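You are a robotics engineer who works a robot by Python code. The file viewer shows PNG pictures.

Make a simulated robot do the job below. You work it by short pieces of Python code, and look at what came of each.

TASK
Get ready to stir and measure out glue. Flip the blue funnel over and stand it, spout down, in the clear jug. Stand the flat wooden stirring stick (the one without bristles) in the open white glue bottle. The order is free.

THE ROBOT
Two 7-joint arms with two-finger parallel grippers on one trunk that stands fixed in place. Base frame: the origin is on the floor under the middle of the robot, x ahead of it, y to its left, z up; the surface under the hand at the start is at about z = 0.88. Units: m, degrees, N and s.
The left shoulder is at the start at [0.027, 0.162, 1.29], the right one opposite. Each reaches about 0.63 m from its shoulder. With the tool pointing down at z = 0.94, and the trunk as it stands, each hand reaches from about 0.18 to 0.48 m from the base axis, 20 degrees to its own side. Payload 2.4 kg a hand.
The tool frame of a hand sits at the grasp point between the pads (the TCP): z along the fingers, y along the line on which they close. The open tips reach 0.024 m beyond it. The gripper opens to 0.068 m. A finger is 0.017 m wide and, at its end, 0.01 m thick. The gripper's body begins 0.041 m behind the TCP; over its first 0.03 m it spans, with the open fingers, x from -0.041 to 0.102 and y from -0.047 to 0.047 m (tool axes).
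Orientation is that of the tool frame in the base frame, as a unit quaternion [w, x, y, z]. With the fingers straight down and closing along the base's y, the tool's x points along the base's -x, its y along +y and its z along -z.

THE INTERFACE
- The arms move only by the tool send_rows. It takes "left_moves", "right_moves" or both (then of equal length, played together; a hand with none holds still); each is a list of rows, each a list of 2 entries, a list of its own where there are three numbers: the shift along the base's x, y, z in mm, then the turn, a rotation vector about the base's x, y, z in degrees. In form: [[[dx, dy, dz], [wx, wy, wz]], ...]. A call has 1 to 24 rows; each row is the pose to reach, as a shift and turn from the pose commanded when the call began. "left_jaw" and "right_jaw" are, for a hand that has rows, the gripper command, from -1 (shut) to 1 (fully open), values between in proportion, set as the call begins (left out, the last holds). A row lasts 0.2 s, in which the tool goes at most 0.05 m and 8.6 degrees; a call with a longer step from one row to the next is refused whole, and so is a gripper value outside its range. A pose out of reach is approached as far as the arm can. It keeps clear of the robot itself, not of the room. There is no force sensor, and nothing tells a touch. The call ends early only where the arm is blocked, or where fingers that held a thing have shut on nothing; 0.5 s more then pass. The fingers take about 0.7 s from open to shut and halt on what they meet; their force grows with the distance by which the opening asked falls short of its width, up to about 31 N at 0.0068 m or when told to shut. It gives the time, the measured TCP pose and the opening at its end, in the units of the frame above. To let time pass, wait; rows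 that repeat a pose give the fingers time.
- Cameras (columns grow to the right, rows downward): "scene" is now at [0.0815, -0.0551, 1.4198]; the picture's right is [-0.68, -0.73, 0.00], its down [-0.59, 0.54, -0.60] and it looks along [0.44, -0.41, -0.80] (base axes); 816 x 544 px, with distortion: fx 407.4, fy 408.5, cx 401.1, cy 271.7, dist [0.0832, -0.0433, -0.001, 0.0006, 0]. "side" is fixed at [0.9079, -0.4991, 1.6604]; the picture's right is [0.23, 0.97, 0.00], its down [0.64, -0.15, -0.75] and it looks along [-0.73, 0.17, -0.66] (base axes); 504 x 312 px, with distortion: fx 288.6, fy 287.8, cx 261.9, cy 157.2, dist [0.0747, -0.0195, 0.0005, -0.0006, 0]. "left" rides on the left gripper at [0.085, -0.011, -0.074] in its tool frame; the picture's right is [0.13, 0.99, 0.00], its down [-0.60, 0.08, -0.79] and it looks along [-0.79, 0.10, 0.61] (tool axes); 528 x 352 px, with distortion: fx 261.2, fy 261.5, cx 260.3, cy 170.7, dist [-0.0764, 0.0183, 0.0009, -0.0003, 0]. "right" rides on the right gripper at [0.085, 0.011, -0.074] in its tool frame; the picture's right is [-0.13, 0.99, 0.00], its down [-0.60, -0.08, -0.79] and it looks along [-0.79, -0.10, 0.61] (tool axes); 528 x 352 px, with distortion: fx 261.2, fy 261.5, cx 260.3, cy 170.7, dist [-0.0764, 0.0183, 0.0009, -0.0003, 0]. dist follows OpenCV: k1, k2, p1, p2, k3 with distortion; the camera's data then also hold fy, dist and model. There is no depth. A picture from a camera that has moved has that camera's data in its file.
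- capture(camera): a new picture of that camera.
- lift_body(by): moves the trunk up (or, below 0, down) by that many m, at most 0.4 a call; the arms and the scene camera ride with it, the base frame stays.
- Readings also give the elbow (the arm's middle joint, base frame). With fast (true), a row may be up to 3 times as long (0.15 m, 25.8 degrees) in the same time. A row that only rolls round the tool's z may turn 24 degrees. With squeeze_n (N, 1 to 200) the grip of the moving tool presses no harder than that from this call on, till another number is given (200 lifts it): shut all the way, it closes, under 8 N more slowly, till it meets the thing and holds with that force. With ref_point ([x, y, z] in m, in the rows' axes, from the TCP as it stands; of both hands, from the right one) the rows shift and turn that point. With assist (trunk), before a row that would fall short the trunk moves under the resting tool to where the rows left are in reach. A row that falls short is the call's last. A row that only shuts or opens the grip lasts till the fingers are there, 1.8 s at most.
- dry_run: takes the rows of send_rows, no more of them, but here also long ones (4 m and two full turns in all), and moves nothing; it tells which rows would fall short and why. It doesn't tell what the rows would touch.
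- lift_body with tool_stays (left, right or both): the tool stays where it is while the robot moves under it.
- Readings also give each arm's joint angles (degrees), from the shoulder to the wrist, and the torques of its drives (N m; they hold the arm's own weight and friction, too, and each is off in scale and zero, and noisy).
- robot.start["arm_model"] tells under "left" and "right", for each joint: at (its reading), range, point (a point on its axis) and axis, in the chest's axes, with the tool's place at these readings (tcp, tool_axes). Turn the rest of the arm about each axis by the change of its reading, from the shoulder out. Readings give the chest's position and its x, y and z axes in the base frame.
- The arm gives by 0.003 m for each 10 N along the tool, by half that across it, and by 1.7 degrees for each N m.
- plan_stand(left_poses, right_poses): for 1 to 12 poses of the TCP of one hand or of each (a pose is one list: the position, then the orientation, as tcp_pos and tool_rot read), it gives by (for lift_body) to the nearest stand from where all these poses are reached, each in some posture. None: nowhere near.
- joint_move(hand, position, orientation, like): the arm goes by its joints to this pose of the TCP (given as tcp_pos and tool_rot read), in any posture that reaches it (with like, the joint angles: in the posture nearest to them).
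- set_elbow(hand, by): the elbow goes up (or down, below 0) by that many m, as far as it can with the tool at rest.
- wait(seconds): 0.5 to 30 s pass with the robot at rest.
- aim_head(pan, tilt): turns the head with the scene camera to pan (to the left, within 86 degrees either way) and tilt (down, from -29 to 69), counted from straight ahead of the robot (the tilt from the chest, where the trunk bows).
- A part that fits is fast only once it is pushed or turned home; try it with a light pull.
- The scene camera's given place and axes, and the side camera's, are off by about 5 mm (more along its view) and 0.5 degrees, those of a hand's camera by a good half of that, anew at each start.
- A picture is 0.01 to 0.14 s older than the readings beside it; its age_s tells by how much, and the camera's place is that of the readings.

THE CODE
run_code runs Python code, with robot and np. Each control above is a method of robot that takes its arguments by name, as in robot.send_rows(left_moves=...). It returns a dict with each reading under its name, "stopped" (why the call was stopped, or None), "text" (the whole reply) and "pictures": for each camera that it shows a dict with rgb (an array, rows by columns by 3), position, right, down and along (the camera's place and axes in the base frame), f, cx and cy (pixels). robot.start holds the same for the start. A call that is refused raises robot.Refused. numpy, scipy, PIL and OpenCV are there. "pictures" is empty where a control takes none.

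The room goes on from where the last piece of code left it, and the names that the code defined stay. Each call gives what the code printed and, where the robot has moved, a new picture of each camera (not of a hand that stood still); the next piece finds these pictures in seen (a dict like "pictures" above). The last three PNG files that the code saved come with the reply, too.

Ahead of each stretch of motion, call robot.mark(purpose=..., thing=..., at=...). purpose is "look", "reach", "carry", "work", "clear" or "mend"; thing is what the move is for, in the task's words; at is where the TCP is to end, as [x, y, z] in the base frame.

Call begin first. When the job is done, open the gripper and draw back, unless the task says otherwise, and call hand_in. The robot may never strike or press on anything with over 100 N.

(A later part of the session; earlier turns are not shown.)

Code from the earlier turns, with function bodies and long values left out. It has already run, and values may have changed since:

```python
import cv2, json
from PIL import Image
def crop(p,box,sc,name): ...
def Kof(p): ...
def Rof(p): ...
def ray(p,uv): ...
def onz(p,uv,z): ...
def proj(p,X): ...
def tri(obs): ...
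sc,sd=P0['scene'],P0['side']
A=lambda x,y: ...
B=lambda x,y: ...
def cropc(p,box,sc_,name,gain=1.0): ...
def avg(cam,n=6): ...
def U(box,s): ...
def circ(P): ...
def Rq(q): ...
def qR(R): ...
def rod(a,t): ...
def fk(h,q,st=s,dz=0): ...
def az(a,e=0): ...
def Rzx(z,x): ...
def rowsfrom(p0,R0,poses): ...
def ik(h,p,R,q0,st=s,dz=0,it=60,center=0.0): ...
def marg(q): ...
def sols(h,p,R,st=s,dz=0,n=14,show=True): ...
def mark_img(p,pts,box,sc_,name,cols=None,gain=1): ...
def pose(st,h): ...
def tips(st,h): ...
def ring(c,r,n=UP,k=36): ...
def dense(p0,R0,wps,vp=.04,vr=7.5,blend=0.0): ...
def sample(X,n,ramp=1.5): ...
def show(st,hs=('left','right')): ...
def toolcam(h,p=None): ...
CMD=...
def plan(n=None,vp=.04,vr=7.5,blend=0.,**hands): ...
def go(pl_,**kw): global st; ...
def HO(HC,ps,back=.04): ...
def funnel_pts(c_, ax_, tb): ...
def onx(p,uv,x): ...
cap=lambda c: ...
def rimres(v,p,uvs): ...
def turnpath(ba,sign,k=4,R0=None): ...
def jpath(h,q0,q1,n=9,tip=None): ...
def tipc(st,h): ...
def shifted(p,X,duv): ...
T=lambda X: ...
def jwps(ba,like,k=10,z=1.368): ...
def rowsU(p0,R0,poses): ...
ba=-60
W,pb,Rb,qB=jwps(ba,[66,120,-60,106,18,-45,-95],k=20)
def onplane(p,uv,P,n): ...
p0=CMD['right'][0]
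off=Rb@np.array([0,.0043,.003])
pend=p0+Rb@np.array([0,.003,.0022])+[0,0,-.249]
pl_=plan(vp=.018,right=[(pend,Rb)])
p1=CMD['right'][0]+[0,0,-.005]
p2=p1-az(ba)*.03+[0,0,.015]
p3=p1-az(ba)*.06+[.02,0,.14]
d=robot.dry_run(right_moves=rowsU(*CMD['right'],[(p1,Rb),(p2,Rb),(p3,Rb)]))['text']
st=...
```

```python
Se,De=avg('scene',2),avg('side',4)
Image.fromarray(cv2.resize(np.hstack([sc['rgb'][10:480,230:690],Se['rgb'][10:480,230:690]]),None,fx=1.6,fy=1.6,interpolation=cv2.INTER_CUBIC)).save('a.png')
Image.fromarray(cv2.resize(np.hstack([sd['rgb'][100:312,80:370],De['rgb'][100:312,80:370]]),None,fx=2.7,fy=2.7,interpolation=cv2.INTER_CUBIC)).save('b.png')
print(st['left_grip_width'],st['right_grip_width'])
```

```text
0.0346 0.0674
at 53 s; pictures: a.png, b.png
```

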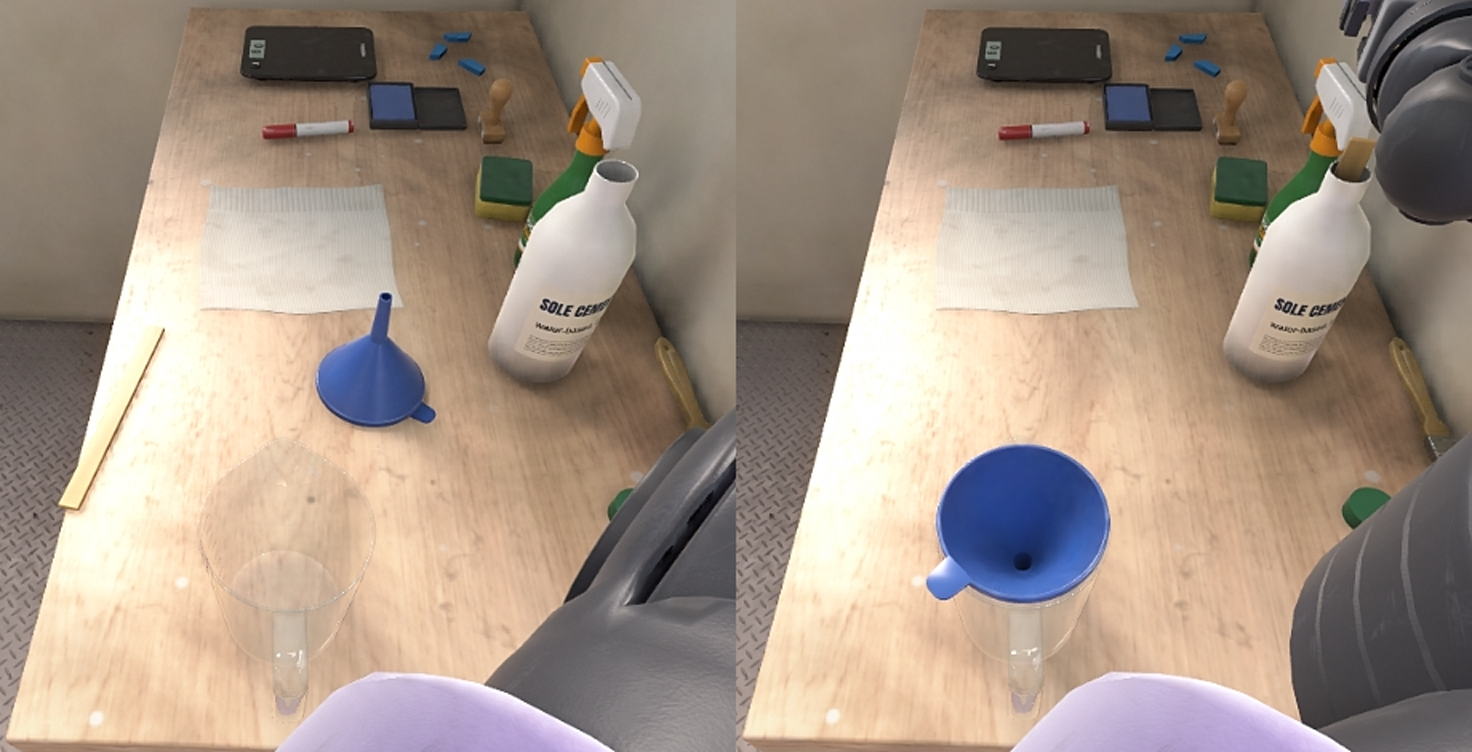

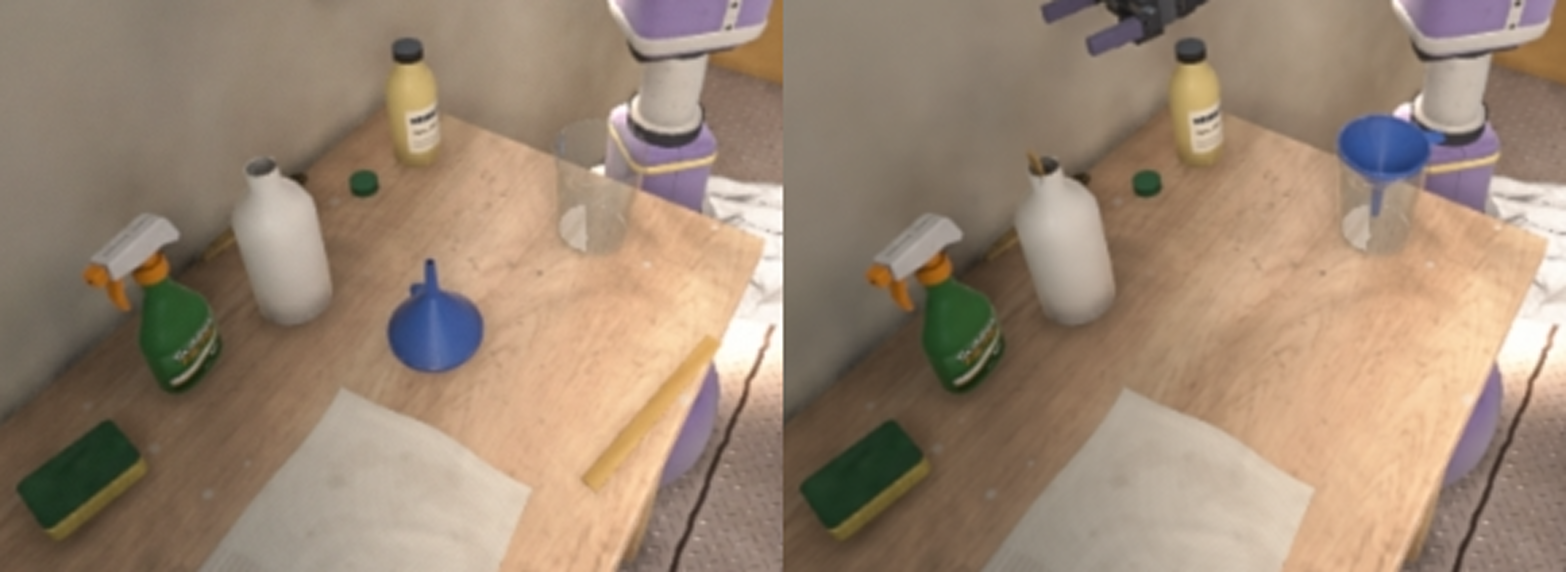

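Request:
hand_in()

```text
Handed in.
```

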